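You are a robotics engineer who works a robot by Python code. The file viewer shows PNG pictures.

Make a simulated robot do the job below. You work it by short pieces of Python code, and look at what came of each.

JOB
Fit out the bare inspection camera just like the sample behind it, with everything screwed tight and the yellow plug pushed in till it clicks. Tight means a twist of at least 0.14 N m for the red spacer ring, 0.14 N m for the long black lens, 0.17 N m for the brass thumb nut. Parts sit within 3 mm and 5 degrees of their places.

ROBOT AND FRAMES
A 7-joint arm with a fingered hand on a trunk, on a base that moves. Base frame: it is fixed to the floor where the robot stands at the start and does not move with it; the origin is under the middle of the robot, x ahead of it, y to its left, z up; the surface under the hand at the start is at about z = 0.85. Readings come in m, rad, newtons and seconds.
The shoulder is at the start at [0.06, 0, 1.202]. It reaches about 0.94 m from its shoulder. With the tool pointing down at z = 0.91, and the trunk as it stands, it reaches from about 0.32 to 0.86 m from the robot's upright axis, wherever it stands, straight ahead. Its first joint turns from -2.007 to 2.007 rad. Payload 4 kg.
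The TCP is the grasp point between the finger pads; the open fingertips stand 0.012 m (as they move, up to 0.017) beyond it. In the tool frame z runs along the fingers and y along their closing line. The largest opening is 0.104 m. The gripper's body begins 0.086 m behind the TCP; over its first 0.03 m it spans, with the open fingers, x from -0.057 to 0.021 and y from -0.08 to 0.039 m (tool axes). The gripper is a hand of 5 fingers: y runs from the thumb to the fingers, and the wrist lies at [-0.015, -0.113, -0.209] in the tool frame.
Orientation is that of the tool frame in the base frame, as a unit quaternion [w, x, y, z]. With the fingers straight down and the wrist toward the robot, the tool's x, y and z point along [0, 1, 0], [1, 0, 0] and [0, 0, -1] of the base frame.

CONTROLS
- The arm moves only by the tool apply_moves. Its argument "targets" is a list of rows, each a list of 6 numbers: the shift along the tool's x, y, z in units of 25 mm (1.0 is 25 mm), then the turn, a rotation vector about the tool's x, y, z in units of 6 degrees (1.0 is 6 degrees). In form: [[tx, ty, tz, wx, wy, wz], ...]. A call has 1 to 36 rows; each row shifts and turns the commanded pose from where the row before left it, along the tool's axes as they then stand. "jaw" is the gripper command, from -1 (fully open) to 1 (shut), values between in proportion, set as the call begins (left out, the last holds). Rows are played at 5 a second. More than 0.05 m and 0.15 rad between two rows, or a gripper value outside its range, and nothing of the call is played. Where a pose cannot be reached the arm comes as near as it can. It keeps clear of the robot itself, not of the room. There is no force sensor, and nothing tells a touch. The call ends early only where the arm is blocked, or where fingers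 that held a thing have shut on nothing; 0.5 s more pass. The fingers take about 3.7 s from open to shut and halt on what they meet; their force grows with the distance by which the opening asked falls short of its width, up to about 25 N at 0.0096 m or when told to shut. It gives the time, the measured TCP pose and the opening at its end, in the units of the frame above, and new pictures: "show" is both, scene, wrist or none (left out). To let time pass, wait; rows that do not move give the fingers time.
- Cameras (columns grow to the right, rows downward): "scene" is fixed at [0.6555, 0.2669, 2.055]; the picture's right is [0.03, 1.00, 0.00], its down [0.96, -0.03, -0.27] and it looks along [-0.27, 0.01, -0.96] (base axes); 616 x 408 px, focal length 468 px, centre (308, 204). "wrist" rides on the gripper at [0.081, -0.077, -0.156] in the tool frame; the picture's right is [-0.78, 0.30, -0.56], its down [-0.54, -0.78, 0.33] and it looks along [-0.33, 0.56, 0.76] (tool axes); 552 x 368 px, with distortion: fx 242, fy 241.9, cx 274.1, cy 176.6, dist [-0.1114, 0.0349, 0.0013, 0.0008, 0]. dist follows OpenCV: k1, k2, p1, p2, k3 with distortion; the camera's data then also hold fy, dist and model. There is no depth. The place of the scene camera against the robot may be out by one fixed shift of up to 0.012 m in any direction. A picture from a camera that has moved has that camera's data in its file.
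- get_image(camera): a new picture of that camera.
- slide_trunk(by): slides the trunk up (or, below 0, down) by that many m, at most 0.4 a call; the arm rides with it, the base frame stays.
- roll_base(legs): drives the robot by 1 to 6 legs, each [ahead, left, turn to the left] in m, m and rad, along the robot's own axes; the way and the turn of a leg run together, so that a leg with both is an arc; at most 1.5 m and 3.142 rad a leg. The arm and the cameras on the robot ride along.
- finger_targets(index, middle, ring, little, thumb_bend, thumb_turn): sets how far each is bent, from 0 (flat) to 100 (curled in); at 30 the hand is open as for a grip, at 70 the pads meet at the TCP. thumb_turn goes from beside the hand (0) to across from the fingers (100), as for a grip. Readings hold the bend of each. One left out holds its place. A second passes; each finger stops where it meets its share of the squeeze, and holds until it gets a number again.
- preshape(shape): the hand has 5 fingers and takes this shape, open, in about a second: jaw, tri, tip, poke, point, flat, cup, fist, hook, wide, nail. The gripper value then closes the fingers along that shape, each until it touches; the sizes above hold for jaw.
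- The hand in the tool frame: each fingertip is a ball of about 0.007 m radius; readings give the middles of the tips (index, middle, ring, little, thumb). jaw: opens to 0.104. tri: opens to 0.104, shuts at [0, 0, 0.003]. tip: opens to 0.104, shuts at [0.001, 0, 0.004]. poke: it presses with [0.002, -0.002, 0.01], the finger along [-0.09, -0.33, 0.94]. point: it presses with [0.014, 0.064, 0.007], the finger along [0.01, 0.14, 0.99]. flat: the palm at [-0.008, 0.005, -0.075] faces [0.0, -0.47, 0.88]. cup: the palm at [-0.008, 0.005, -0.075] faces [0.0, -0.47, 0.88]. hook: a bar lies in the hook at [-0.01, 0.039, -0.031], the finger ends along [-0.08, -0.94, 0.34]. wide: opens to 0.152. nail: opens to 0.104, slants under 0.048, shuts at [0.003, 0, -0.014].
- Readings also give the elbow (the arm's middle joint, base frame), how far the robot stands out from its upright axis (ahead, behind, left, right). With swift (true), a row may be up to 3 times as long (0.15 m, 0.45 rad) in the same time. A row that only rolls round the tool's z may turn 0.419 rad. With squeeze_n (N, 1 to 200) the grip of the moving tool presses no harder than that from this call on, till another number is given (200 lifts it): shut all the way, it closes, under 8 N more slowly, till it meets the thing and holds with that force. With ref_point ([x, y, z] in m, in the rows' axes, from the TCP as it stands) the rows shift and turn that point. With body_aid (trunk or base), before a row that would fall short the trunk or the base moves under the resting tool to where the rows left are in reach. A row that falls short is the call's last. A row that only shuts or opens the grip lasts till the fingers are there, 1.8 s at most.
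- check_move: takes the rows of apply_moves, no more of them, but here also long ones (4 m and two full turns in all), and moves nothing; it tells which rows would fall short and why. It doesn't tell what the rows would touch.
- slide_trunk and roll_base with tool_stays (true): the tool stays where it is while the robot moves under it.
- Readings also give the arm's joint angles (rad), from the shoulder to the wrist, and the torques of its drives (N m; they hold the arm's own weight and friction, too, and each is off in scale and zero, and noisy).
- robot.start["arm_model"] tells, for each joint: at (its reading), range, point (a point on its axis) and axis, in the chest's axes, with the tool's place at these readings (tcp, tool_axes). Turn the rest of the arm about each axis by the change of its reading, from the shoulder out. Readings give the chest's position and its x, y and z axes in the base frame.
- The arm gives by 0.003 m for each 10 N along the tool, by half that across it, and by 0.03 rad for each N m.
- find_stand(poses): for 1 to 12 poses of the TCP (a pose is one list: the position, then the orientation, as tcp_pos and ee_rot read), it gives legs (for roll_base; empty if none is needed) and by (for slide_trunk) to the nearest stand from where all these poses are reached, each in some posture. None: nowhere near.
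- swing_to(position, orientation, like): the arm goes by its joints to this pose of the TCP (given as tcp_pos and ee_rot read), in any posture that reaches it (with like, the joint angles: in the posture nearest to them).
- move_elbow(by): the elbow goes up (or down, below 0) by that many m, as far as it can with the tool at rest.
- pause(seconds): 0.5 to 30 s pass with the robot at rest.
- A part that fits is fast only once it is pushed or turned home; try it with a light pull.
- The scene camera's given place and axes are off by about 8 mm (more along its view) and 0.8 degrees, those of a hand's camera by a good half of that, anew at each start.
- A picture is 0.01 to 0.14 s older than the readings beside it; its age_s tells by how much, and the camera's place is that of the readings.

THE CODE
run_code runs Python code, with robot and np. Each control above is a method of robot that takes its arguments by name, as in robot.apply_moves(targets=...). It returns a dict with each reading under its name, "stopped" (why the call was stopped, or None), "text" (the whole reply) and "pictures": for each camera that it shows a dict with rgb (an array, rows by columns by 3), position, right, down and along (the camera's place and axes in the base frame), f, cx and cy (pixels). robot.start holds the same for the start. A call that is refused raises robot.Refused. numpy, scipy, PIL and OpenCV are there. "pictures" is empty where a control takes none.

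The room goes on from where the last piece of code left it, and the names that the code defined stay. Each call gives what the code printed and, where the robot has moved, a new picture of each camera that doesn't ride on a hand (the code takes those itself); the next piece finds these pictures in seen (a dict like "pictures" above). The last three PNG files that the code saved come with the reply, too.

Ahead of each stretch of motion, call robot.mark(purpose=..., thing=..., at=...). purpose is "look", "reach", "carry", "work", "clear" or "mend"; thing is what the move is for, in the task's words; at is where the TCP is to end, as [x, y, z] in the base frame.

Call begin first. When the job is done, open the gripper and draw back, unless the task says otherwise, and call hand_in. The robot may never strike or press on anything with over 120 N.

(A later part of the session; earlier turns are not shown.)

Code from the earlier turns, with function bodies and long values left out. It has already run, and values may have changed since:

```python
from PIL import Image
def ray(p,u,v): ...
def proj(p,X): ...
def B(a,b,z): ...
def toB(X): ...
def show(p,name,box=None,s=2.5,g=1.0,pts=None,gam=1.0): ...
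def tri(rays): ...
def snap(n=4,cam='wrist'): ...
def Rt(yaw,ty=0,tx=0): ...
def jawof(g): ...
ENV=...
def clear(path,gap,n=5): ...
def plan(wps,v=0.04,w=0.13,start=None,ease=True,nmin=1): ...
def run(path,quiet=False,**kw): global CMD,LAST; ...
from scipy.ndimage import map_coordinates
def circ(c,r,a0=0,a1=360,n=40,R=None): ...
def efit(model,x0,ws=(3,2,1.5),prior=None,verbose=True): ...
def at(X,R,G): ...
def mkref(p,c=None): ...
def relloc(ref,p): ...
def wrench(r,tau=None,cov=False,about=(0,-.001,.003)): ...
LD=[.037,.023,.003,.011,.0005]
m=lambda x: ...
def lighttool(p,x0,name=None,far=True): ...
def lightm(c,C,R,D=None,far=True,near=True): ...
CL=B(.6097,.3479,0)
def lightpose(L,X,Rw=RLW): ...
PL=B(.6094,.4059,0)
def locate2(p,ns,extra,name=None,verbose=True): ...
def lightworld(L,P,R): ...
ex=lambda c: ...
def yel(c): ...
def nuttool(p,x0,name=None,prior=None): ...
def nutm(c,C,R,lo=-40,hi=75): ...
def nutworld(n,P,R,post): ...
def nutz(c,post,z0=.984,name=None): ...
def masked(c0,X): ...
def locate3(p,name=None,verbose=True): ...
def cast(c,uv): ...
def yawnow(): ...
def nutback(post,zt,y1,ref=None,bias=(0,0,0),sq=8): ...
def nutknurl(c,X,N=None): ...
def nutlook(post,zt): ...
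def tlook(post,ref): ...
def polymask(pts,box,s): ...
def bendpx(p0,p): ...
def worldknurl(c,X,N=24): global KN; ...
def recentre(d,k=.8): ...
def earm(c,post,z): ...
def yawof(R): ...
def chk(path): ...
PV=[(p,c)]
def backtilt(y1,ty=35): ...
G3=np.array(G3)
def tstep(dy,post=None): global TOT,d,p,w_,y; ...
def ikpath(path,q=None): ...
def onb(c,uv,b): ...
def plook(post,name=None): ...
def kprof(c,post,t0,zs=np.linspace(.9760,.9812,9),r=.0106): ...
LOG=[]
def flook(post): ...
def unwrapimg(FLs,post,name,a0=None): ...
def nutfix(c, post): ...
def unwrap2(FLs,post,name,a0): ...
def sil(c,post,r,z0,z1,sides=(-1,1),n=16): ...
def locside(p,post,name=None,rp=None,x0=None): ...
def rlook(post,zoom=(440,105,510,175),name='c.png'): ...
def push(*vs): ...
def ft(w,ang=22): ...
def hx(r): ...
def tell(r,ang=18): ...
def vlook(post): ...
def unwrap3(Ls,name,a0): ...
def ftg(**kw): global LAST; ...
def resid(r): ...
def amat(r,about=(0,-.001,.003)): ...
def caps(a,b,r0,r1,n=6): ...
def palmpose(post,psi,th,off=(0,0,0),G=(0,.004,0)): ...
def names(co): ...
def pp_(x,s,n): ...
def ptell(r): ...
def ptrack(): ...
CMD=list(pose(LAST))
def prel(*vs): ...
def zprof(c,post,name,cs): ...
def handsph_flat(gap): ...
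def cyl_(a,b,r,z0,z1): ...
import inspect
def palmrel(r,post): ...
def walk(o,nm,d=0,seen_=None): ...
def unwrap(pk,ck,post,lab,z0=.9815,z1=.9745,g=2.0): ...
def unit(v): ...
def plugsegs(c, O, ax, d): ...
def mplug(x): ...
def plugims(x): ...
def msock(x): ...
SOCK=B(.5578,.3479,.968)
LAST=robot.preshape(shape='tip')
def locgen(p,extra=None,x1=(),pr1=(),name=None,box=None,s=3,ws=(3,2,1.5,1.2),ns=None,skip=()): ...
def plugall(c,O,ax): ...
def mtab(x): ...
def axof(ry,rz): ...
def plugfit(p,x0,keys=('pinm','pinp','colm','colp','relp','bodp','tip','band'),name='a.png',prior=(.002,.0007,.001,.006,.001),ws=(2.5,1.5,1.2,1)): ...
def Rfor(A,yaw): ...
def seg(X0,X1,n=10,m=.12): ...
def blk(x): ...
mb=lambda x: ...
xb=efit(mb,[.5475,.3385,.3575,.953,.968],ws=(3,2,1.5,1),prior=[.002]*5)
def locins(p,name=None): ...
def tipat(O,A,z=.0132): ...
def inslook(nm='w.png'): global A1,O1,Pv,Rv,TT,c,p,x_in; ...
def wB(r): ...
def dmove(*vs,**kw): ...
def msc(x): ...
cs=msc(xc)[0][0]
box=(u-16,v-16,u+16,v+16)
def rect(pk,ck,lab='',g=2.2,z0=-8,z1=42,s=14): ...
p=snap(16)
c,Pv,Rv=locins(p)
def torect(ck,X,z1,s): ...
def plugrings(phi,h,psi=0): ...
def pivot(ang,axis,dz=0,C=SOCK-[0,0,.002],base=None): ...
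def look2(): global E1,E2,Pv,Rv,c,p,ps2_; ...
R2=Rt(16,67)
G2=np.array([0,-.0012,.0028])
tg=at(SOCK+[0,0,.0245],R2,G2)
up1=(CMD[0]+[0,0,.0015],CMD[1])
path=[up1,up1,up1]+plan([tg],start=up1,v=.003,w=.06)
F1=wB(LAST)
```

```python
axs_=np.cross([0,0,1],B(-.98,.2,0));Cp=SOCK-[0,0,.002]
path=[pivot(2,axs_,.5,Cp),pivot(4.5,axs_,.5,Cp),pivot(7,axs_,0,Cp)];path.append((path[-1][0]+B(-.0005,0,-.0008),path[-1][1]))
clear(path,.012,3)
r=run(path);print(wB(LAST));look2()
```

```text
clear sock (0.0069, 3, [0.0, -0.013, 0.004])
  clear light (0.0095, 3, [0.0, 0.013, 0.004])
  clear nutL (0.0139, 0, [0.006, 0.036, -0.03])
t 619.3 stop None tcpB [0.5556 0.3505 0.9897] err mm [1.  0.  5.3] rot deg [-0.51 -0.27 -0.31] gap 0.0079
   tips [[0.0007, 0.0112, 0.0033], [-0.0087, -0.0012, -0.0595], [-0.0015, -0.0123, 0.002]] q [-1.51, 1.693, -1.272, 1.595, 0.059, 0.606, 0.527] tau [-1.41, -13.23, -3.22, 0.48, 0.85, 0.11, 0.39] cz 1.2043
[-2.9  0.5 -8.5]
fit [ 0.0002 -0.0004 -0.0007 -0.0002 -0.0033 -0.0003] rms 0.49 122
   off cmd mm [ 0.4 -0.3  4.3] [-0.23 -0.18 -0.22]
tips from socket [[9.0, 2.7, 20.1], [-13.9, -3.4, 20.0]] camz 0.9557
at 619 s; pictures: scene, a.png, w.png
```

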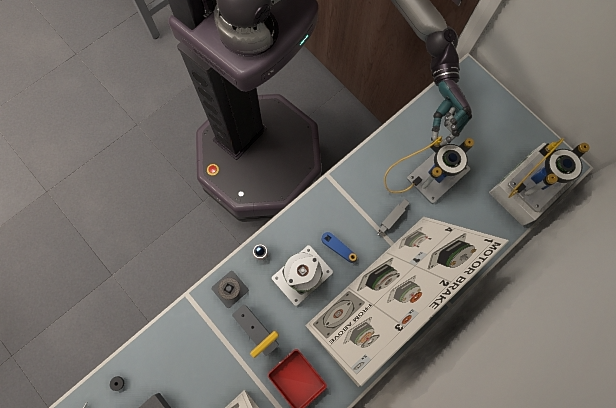

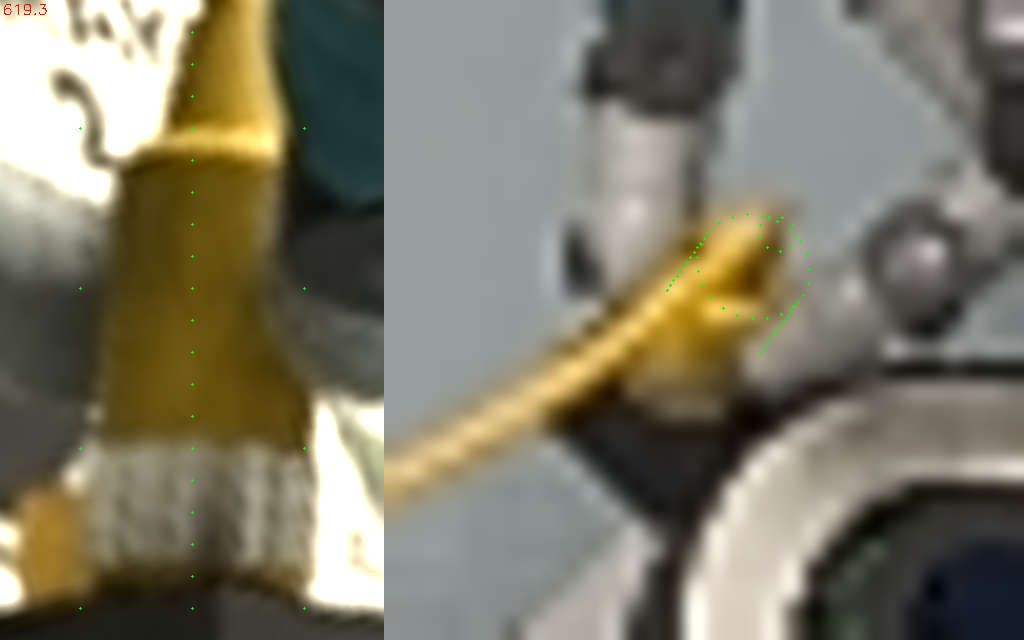

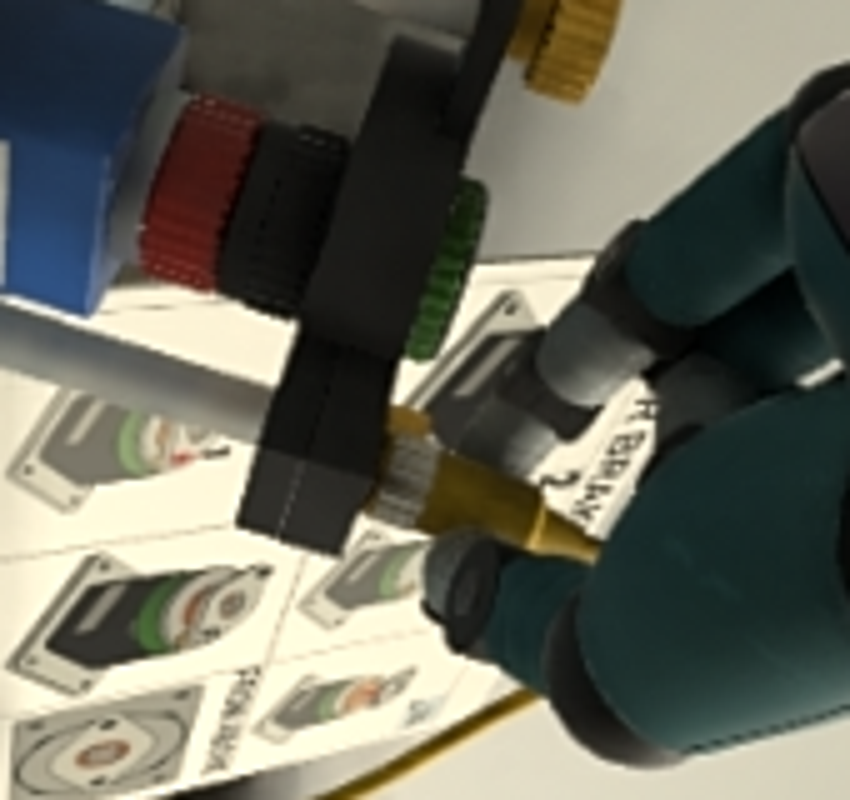

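```python
path=[pivot(-1,axs_,-1,Cp),pivot(-2,axs_,-2.2,Cp),pivot(-2.3,axs_,-3.5,Cp)]
r=run(path);print(wB(LAST));look2()
```

```text
t 620.3 stop None tcpB [0.5573 0.3519 0.9885] err mm [1.9 1.5 7.5] rot deg [-0.52 -0.55 -0.23] gap 0.0079
   tips [[0.0007, 0.0112, 0.0033], [-0.0087, -0.0012, -0.0595], [-0.0015, -0.0123, 0.002]] q [-1.492, 1.662, -1.257, 1.592, 0.058, 0.597, 0.499] tau [-0.48, -12.95, -0.55, -0.48, 1.33, -0.15, 0.44] cz 1.2044
[ -2.1   0.  -13.3]
fit [ 0.0004  0.     -0.0009  0.0022 -0.0044  0.0003] rms 0.48 128
   off cmd mm [0.6 0.5 6.2] [-0.32 -0.4  -0.23]
tips from socket [[9.8, 3.3, 18.3], [-13.1, -2.7, 18.9]] camz 0.9596
at 620 s; pictures: scene, a.png, w.png
```

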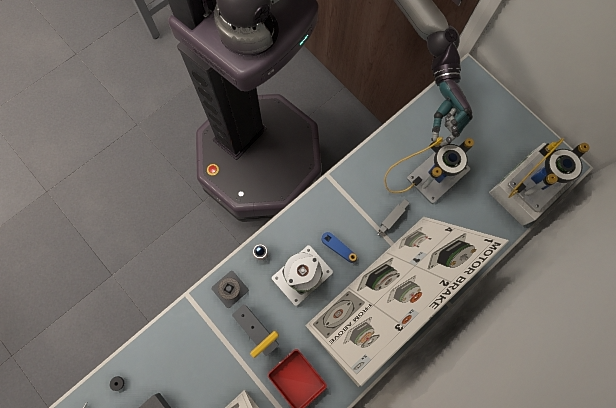

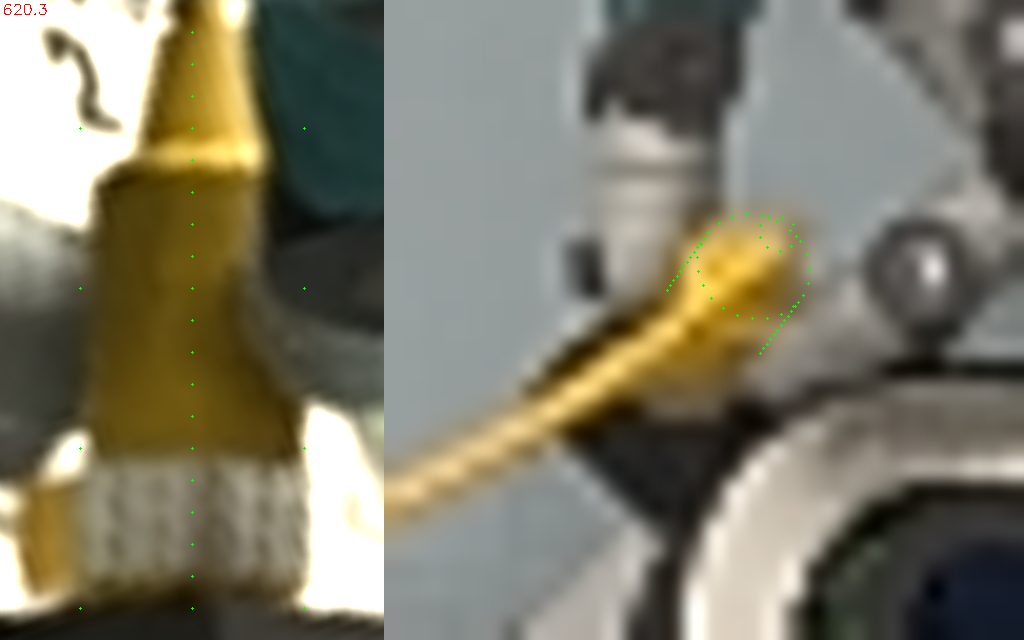

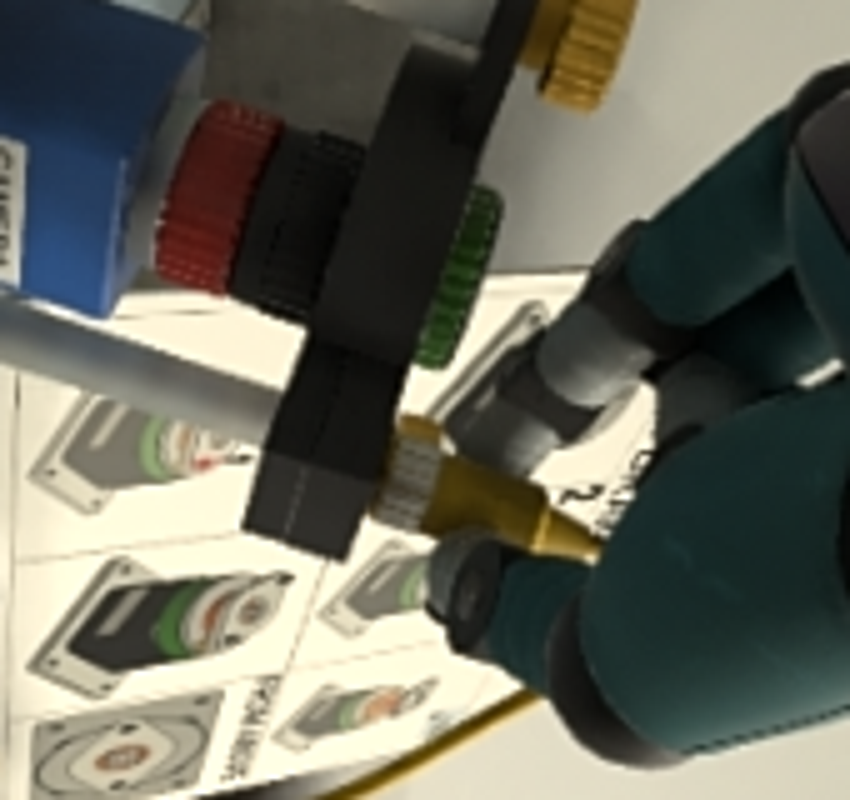

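```python
pseat=(p,c);pref=mkref(p,c)
path=[pivot(.4,axs_,-1.5,Cp),pivot(.9,axs_,-3,Cp),pivot(1.3,axs_,-4.5,Cp)]
r=run(path);print(wB(LAST));look2()
def bandz(pk,ck):
    e1=unit((ck['position']-SOCK)*[1,1,0]);e2=np.cross([0,0,1],e1);zs=np.arange(5,20,.05);out=0
    for w_ in np.linspace(-3.5,3.5,15):
        X=SOCK+(w_*e2+np.sqrt(49-w_**2)*e1)/1000+np.outer(zs,[0,0,.001]);uv=proj(ck,X)
        I=np.stack([map_coordinates(np.asarray(pk['rgb'],float)[...,k],[uv[:,1],uv[:,0]],order=3) for k in range(3)],-1);out=out+I[:,2]/I.sum(1)
    mid=(out[:30].mean()+out[-60:].mean())/2;return zs[np.argmax(out<mid)].round(2)
print(bandz(*pseat),bandz(p,c),bandz(p,relloc(pref,p)[0]))
```

```text
t 621.5 stop None tcpB [0.5569 0.3525 0.9844] err mm [1.8 2.1 8. ] rot deg [-0.19 -0.72 -0.24] gap 0.0078
   tips [[0.0007, 0.0112, 0.0033], [-0.0087, -0.0012, -0.0595], [-0.0045, -0.0105, 0.0022]] q [-1.501, 1.689, -1.264, 1.587, 0.061, 0.604, 0.527] tau [0.3, -11.41, 1.36, -0.1, 2.0, -0.25, 0.57] cz 1.2032
[ -1.2  -1.6 -18. ]
fit [-0.0004 -0.0014  0.0009  0.0009 -0.0001 -0.    ] rms 0.48 125
   off cmd mm [0.1 1.4 8.1] [-0.31 -0.66 -0.19]
tips from socket [[9.0, 4.2, 15.9], [-12.1, -2.6, 18.9]] camz 0.953
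9.05 9.2 8.75
at 622 s; pictures: scene, a.png, w.png
```

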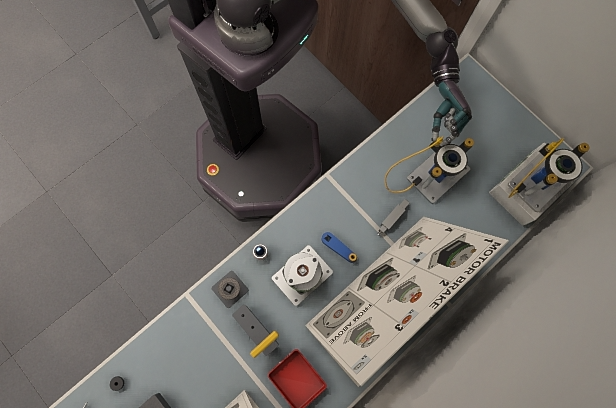

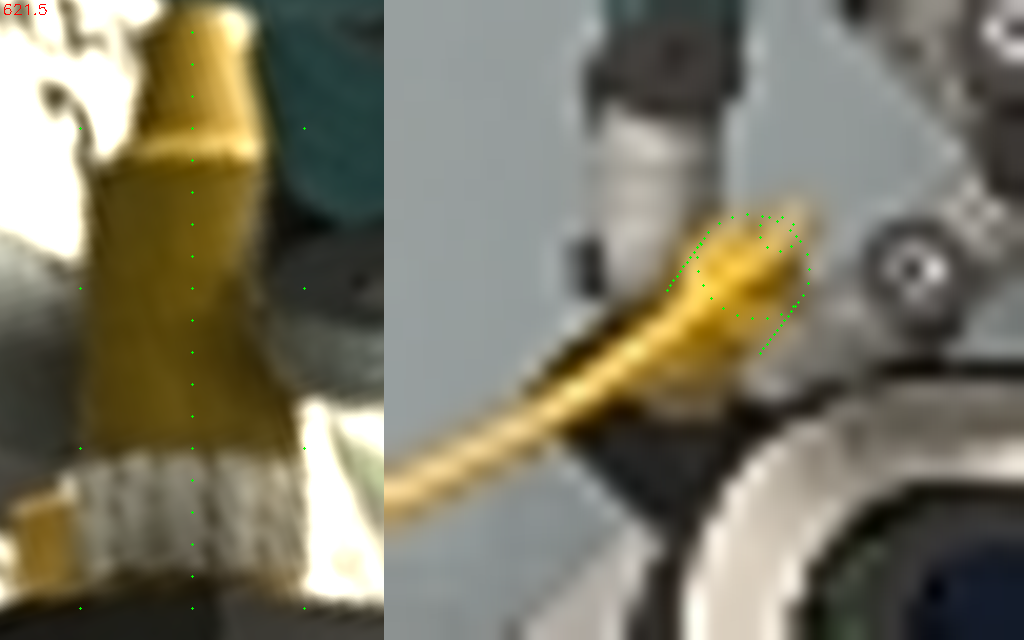

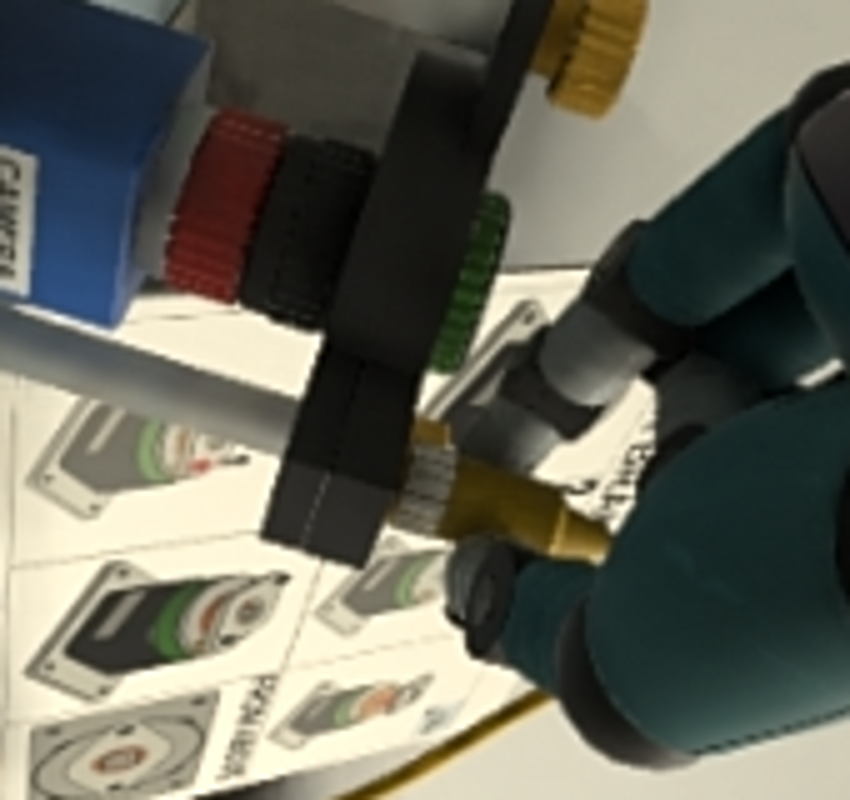

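```python
path=[pivot(-1,axs_,3,Cp),pivot(-2.3,axs_,7.5,Cp),pivot(-3.5,axs_,11.5,Cp),pivot(-4.3,axs_,14,Cp),pivot(-4.6,axs_,15.3,Cp)]
r=run(path);print(wB(LAST));look2();print(bandz(p,c))
```

```text
t 622.9 stop None tcpB [0.5585 0.3511 0.9896] err mm [ 2.6  0.9 -2.3] rot deg [-0.17 -0.23 -0.27] gap 0.0082
   tips [[0.0018, 0.0111, 0.004], [-0.0087, -0.0012, -0.0595], [0.0, -0.0124, 0.0017]] q [-1.471, 1.59, -1.232, 1.604, 0.051, 0.579, 0.438] tau [-1.3, -17.02, -12.14, 1.19, -1.92, 0.63, -0.26] cz 1.2029
[-1.1  0.7 10. ]
fit [ 0.     -0.0004 -0.0005  0.0025 -0.0036 -0.0012] rms 0.5 129
   off cmd mm [ 0.9  0.2 -2.4] [ 0.02 -0.01 -0.28]
tips from socket [[10.5, 2.6, 18.6], [-12.5, -2.4, 20.6]] camz 0.9723
9.4
at 623 s; pictures: scene, a.png, w.png
```

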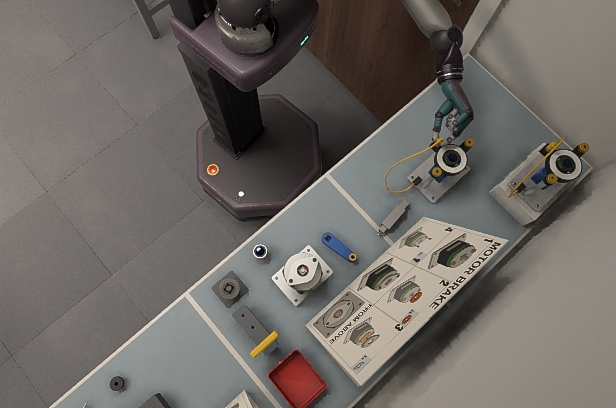

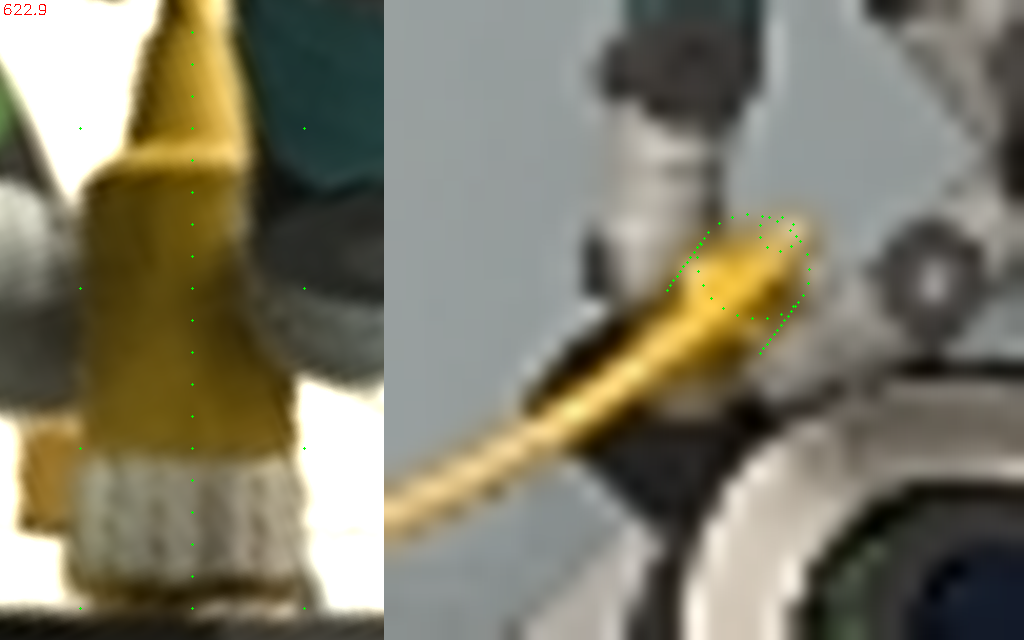

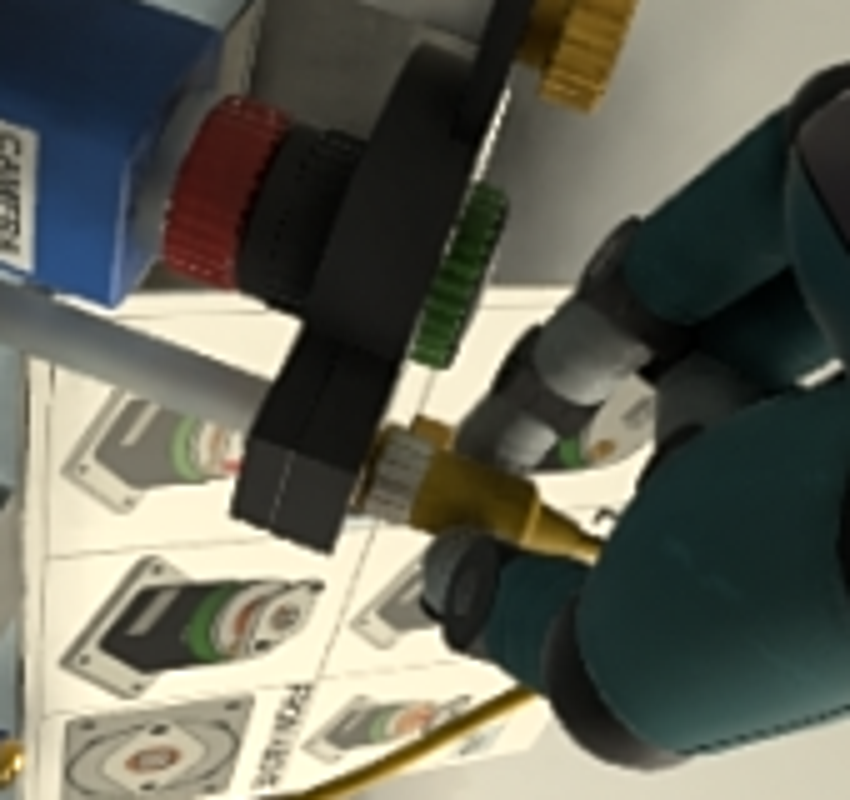

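```python
ppull=(p,c)
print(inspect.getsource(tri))
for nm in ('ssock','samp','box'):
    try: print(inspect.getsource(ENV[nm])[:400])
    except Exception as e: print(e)
show(p,'w.png',(320,0,460,120),7,g=1.3)
show(PV[10][0],'a.png',(60,30,160,130),9,g=1.3)
show(LOG[81],'b.png',(300,50,400,150),9,g=1.6)
```

```text
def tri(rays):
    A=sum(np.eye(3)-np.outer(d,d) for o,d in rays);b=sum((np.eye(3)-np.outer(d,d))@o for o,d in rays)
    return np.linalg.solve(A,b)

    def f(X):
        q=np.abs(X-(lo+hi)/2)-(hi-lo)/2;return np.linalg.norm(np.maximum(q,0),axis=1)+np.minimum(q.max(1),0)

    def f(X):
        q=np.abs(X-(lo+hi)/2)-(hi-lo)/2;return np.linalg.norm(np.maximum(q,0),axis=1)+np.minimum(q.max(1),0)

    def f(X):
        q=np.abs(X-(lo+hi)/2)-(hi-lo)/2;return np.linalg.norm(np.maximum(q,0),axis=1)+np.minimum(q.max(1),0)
at 623 s; pictures: w.png, a.png, b.png
```

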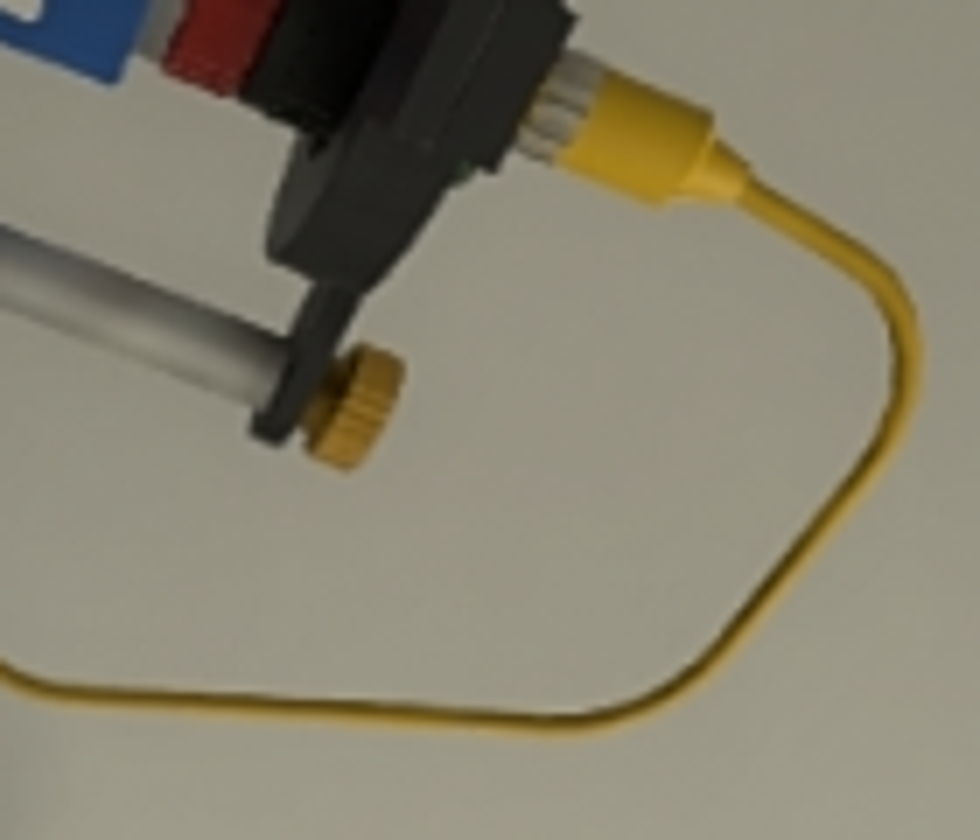

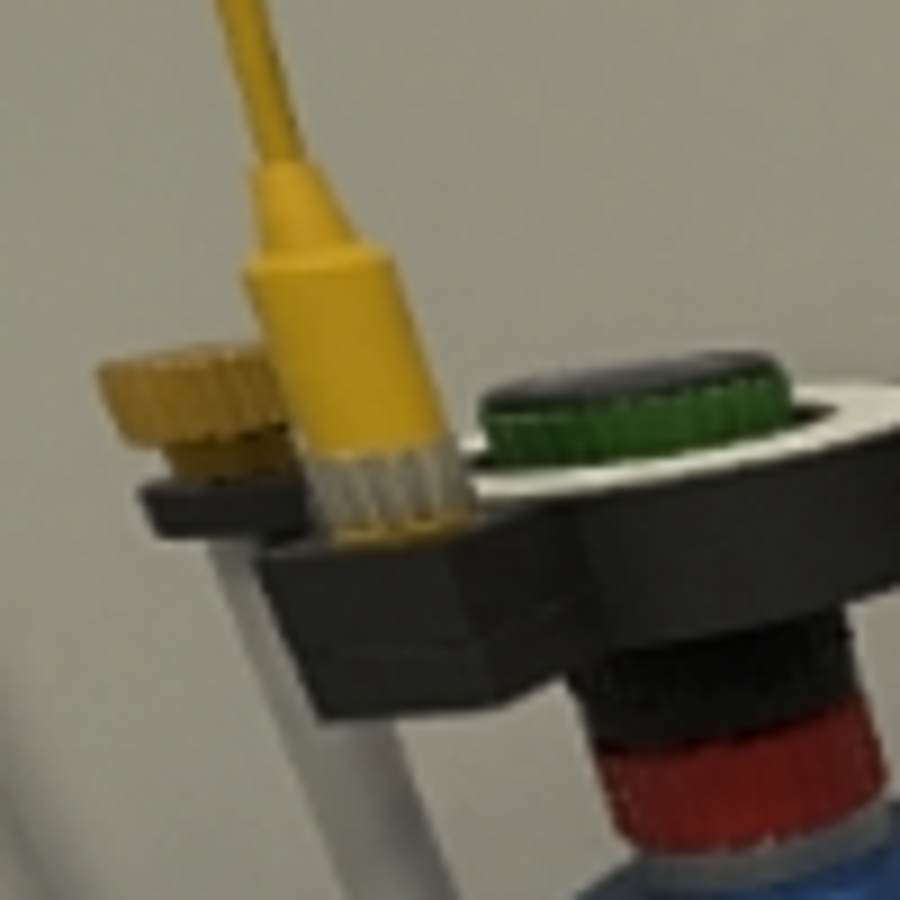

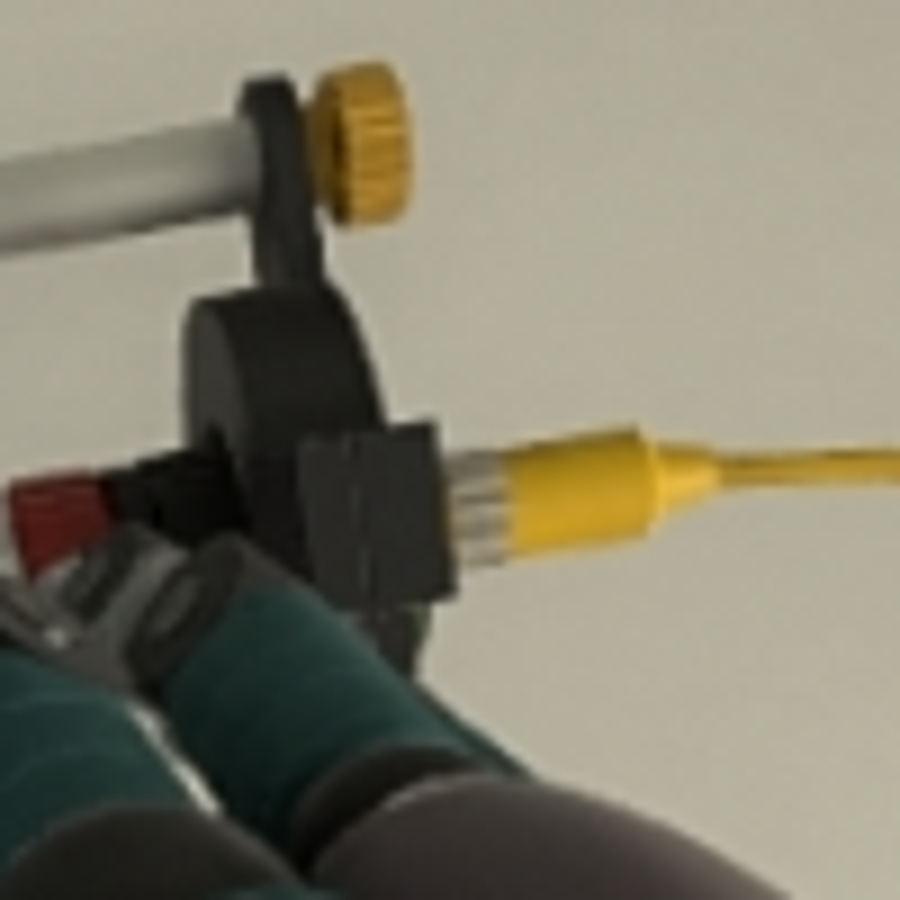

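```python
c81=locside(LOG[81],PL)
SV=[(PV[10][0],PV[10][1]),(PV[11][0],PV[11][1]),(LOG[81],c81),(p,c)]
uvs=[(60+283/9-.5,30+162/9-.5),(70+252/6-.5,20+372/6-.5),(300+718/9-.5,50+470/9-.5),(320+745/7-.5,186/7-.5)]
Xe=tri([ray(ck,*uv) for (pk,ck),uv in zip(SV,uvs)]);print(toB(Xe),[ (proj(ck,np.array([Xe]))[0]-uv).round(1) for (pk,ck),uv in zip(SV,uvs)])
SS0=Xe-[0,0,.037];S_own=SOCK.copy()
names_=[('vl','bf','tf'),('vl','bf'),('vl','tf'),('vr','tf')]
ims=[]
for (pk,ck),ns in zip(SV,names_):
    e1=unit((ck['position']-SS0)*[1,1,0]);e2=np.cross([0,0,1],e1)
    off=lambda x:SS0-S_own+x[0]*e2+[0,0,x[1]]
    a0_,b0_,b1_,z0_,z1_=xb;bk=blk(xb)
    def ms(x):
        S=[]
        for n in ns:
            if n=='tf': S+=[seg(B(a0_,b1_,z1_),B(a0_,b1_-.004,z1_),4)]+([seg(B(a0_,b0_,z1_),B(a0_,b0_+.003,z1_),4)] if len(ns)==2 else [])
            else: S.append(bk[n])
        return [(ck,s_+off(x)) for s_ in S]
    x=efit(ms,[0,0],ws=(2,1.5,1),prior=[.002,.002])
    try:
        SOCK=S_own+off(x);print(toB(SOCK).round(4),'band',bandz(pk,ck));ims.append(rect(pk,ck,'sample',g=1.5,z0=-20,z1=40,s=11))
    finally: SOCK=S_own.copy()
ims+=[rect(*pseat,'push',g=1.8,z0=-20,z1=40,s=11),rect(p,c,'pull',g=1.8,z0=-20,z1=40,s=11)]
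Image.fromarray(np.hstack(ims)).save('a.png')
```

```text
[0.7469 0.5035 1.0744] [array([-0.3, -0.4]), array([-0.7, -0.4]), array([-0.2,  0.6]), array([-0.5, -0.3])]
fit [-0.      0.0002] rms 0.23 25
[0.7469 0.5035 1.0376] band 9.1
fit [0.0009 0.0003] rms 0.15 22
[0.7475 0.5027 1.0377] band 9.6
fit [-0.0003  0.0007] rms 0.23 20
[0.7469 0.5038 1.0381] band 8.4
fit [0.0001 0.0009] rms 0.39 16
[0.7469 0.5034 1.0383] band 8.55
at 623 s; pictures: a.png
```

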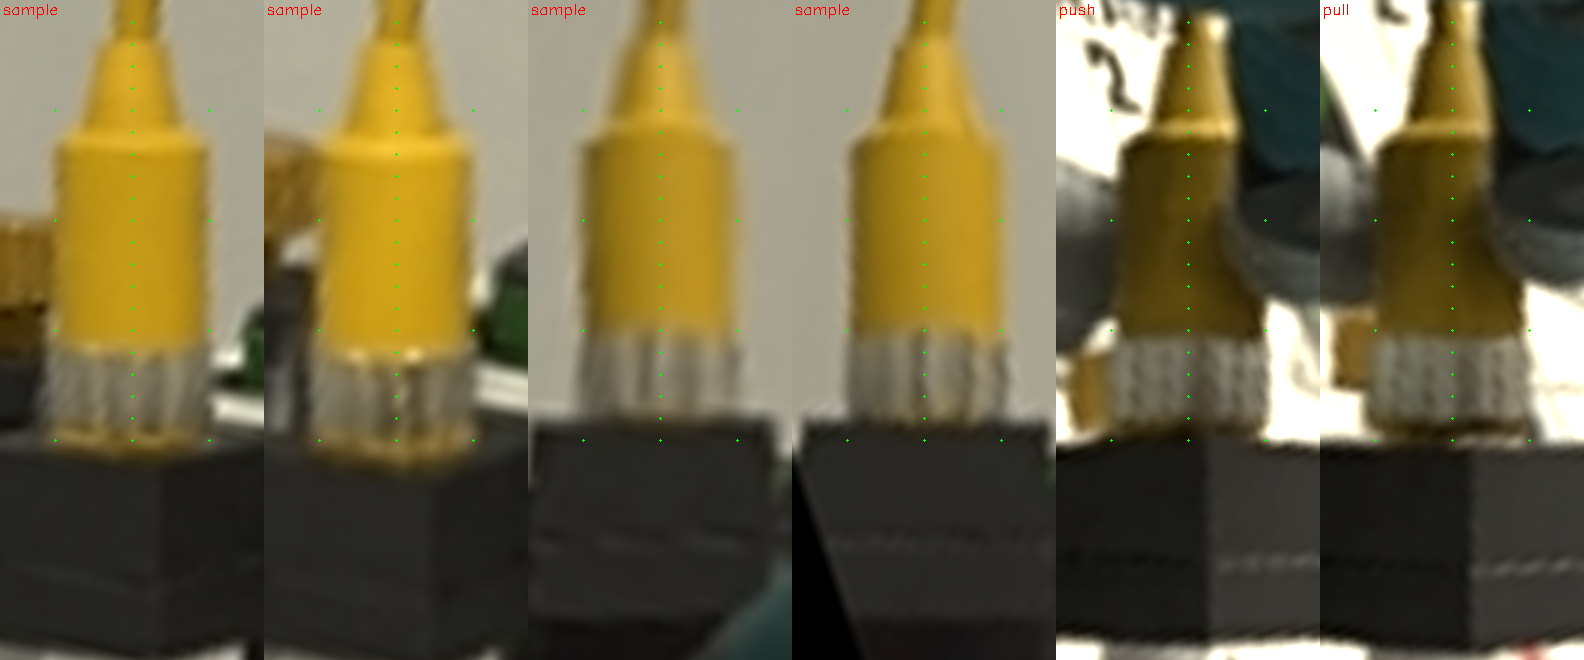

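```python
r=run([pivot(.4,axs_,-2.5,Cp),pivot(.8,axs_,-5.2,Cp)],quiet=True);print(wB(LAST))
P0,R0=CMD[0].copy(),CMD[1].copy()
w_=(P0+[0,0,.001],R0)
path=[w_]+plan([(P0+B(-.012,.024,.014),R0),at(B(.505,.405,1.035),Rt(14,58),G3),at(B(.44,.43,1.075),Rt(8,40),G3)],start=w_,v=.016,w=.09)
ENV['plug']=lambda X:np.hypot(np.maximum(np.hypot(X[:,0]-.5578,X[:,1]-.3479)-.007,0),np.maximum(np.abs(X[:,2]-1.0)-.032,0))
for i,pp1 in enumerate(path):
    for g_ in (min(.104,.011+.028*(.2*(i+1)+.33)),):
        print(i,round(g_,3),end='');clear([pp1],g_,1)
clear(path[:5],.045,2);clear(path[5:],.104,2);chk(path);print(ikpath(path)[-1].round(2))
```

```text
[-3.9  0.8  1. ]
0 0.026  clear plug (0.0044, 0, [0.0, 0.02, 0.004])
1 0.031  clear plug (0.0079, 0, [0.0, 0.023, 0.004])
2 0.037  clear plug (0.016, 0, [0.0, 0.026, 0.004])
3 0.043  clear plug (0.0231, 0, [0.0, 0.028, 0.004])
4 0.048  clear plug (0.0314, 0, [0.0, 0.031, 0.004])
5 0.054  clear plug (0.0406, 0, [0.0, 0.034, 0.004])
6 0.059  clear plug (0.0504, 0, [0.0, 0.037, 0.004])
7 0.065  clear plug (0.0604, 0, [0.0, 0.04, 0.004])
8 0.071  clear plug (0.0702, 0, [0.0, 0.042, 0.004])
9 0.076  clear plug (0.0801, 0, [0.0, 0.045, 0.004])
10 0.082  clear plug (0.0901, 0, [0.0, 0.048, 0.004])
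11 0.087  clear plug (0.1004, 0, [0.0, 0.051, 0.004])
12 0.093  clear wall (0.1022, 0, [0.081, -0.08, -0.162])
  clear lens (0.0074, 0, [0.0, 0.03, 0.004])
  clear plug (0.0076, 0, [-0.028, 0.014, -0.03])
  clear nutL (0.0395, 0, [0.0, 0.059, 0.004])
  clear plug (0.0494, 0, [0.0, 0.059, 0.004])
every row is in reach
fingertips at the last pose, as now bent (base frame): [[0.072, 0.622, 1.074], [0.038, 0.635, 1.128], [0.043, 0.628, 1.144], [0.047, 0.623, 1.156], [0.058, 0.606, 1.077]]
[-1.72  1.11 -1.29  1.72  0.18  0.8   0.43]
at 624 s; pictures: scene
```

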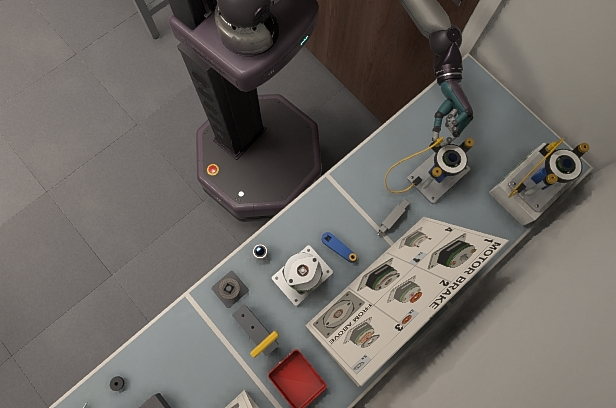

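```python
w_=(P0+B(.0015,0,0),R0);end=at(B(.43,.42,1.08),Rt(8,38),G3)
m1=(P0+B(-.03,.042,.03),Rt(15,63))
pa=[w_,w_]+plan([(P0+B(-.008,.02,.011),R0),m1],start=w_,v=.016,w=.09)
pb=plan([end],start=m1,v=.012,w=.06)
clear(pa,.032,2);clear([m1]+pb,.104,2);print(len(pb))
robot.mark(purpose='clear',thing='yellow plug',at=[float(x) for x in end[0]])
r=run(pa,quiet=True,jaw=jawof(.03));pfin1=snap(8)
r=run(pb,jaw=-1)
p=snap(8);show(p,'w.png',s=2,g=1.3);show(pfin1,'a.png',(120,0,460,300),3.2,g=1.4)
cf=locins(pfin1)[0];print('band',bandz(pfin1,cf))
ps=snap(6,'scene');s0=robot.start['pictures'].get('scene')
Image.fromarray(np.vstack([show(s0,None,(150,40,616,408),2.2),show(ps,None,(150,40,616,408),2.2)])).save('s.png')
```

```text
clear plug (0.0076, 0, [-0.028, 0.009, -0.032])
  clear lens (0.009, 0, [0.0, 0.025, 0.002])
  clear nutL (0.0285, 0, [0.0, 0.061, 0.002])
  clear studL (0.0383, 0, [0.001, 0.063, -0.0])
11
t 628.2 stop None tcpB [0.4308 0.4214 1.0836] err mm [ 0.3 -0.9  0.8] rot deg [-0.23 -0.18  0.03] gap 0.0966
   tips [[0.0004, 0.0573, 0.0026], [-0.0085, -0.0041, -0.0469], [-0.0003, -0.0602, 0.0023]] q [-1.751, 1.072, -1.314, 1.791, 0.187, 0.766, 0.414] tau [-0.97, -13.01, -6.81, -3.62, -0.67, -0.13, 0.01] cz 1.2035
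fit [ 0.0013  0.0001 -0.0014  0.0013 -0.0006 -0.0019] rms 0.44 131
   off cmd mm [ 95.8 -29.4 -67.2] [-24.83  -5.18   6.8 ]
band 10.65
at 633 s; pictures: scene, w.png, a.png, s.png
```

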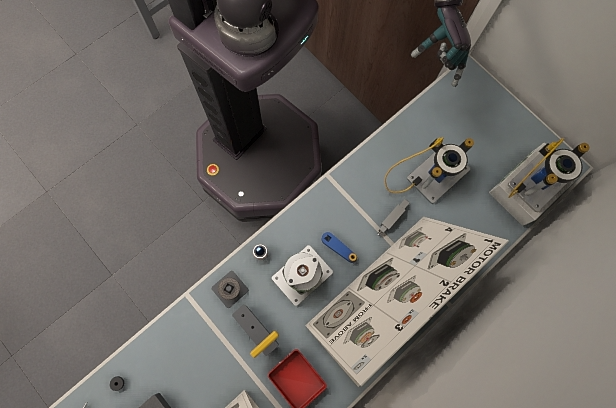

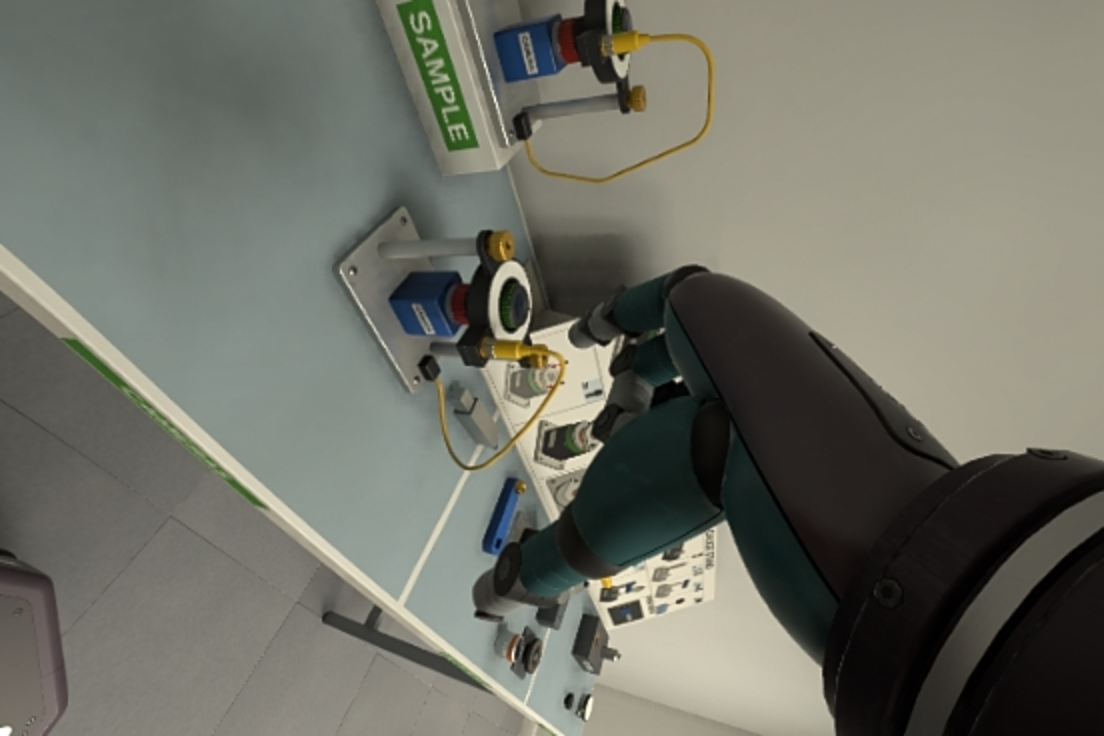

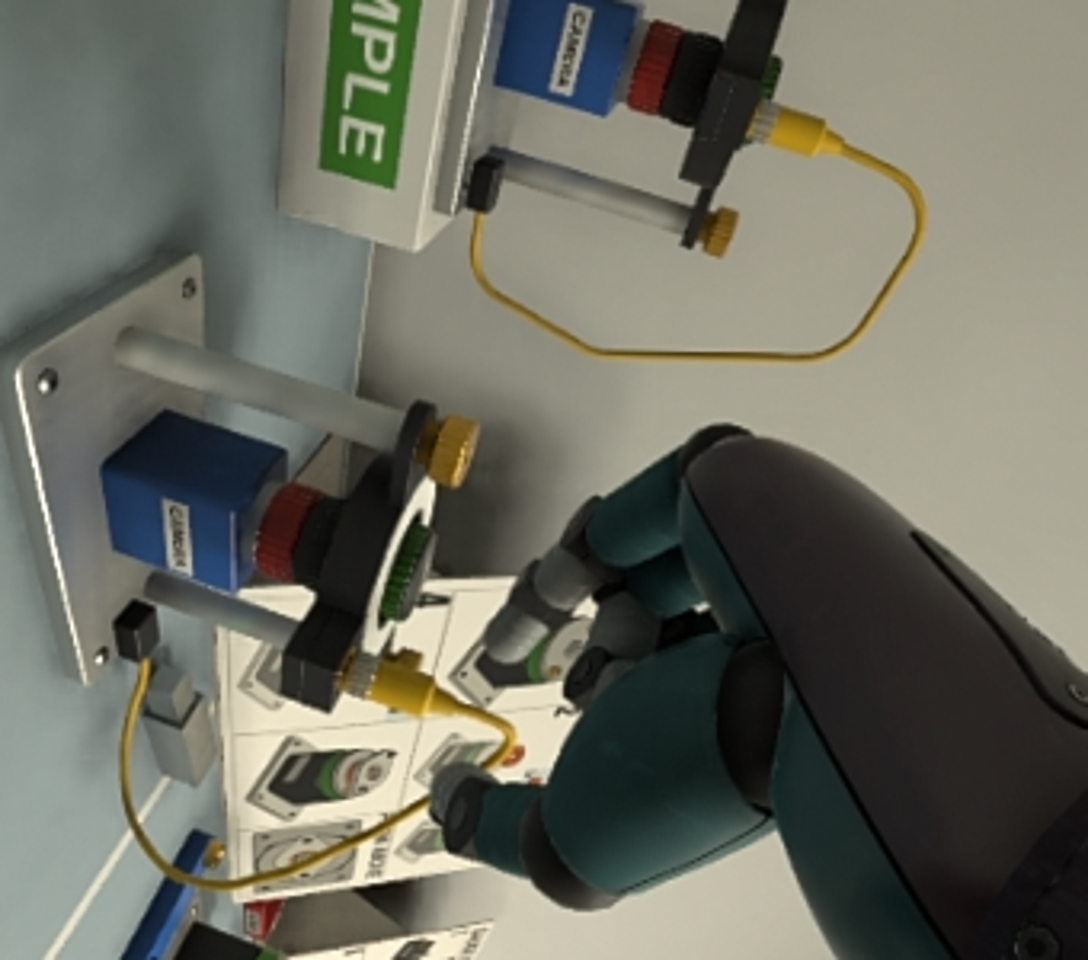

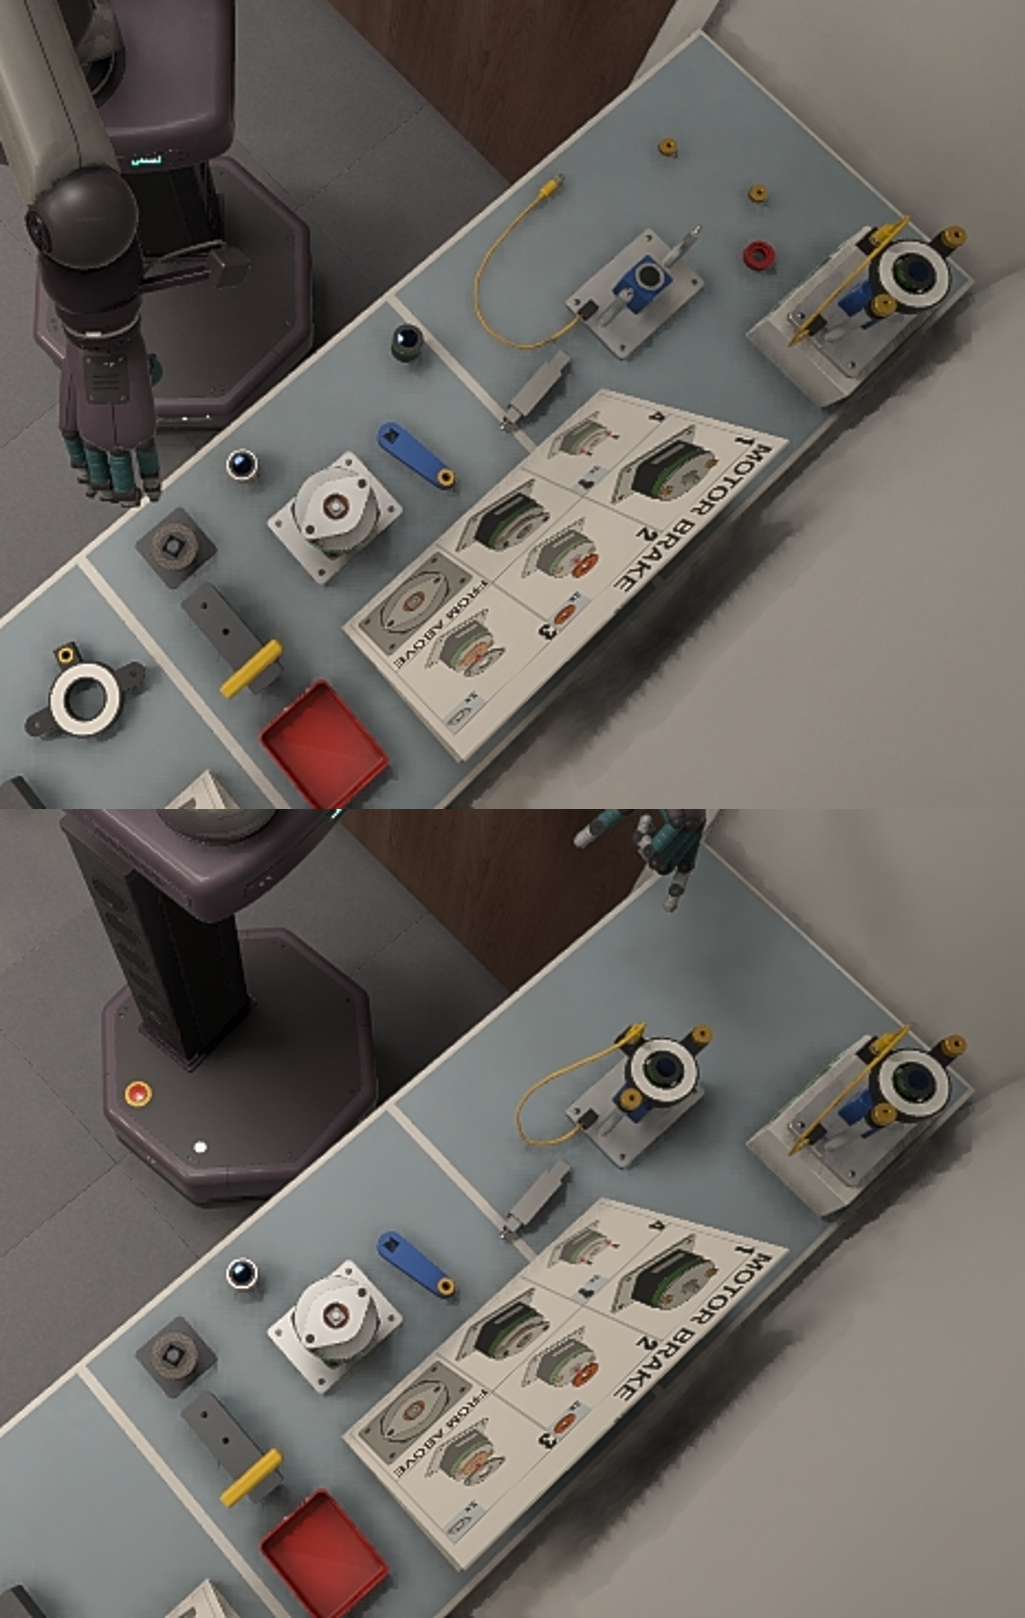

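```python
p=snap(16);c,Pv,Rv,_=locgen(p,lambda c,x:[blk(xb)[n] for n in('vr','bf')]+[circ(CL+[0,0,.968],LD[0],n=50)],skip=('nr','sock'),name='w.png',box=(160,95,300,245),s=6)
print(bandz(pfin1,cf),bandz(p,c))
ims=[rect(*pseat,'push',g=1.8,z0=-20,z1=44,s=14),rect(*ppull,'pull',g=1.8,z0=-20,z1=44,s=14),rect(pfin1,cf,'free',g=1.5,z0=-20,z1=44,s=14),rect(p,c,'now',g=1.5,z0=-20,z1=44,s=14)]
Image.fromarray(np.hstack(ims)).save('a.png')
ps2_=snap(12,'scene');_,O_,up=plugrings(0,1.5);show(ps2_,'s.png',box,20,g=1.3,pts=proj(cs,np.vstack([plugall(cs,O_,-up)[k] for k in('rear','end','bodm','bodp')])));print(LAST['clock'])
```

```text
fit [-0.0002 -0.0006 -0.0009  0.0007 -0.0027 -0.0008] rms 0.42 140
   off cmd mm [ 0.7 -0.4  0.8] [-0.23 -0.05  0.23]
10.65 11.55
628.2
at 644 s; pictures: w.png, a.png, s.png
```

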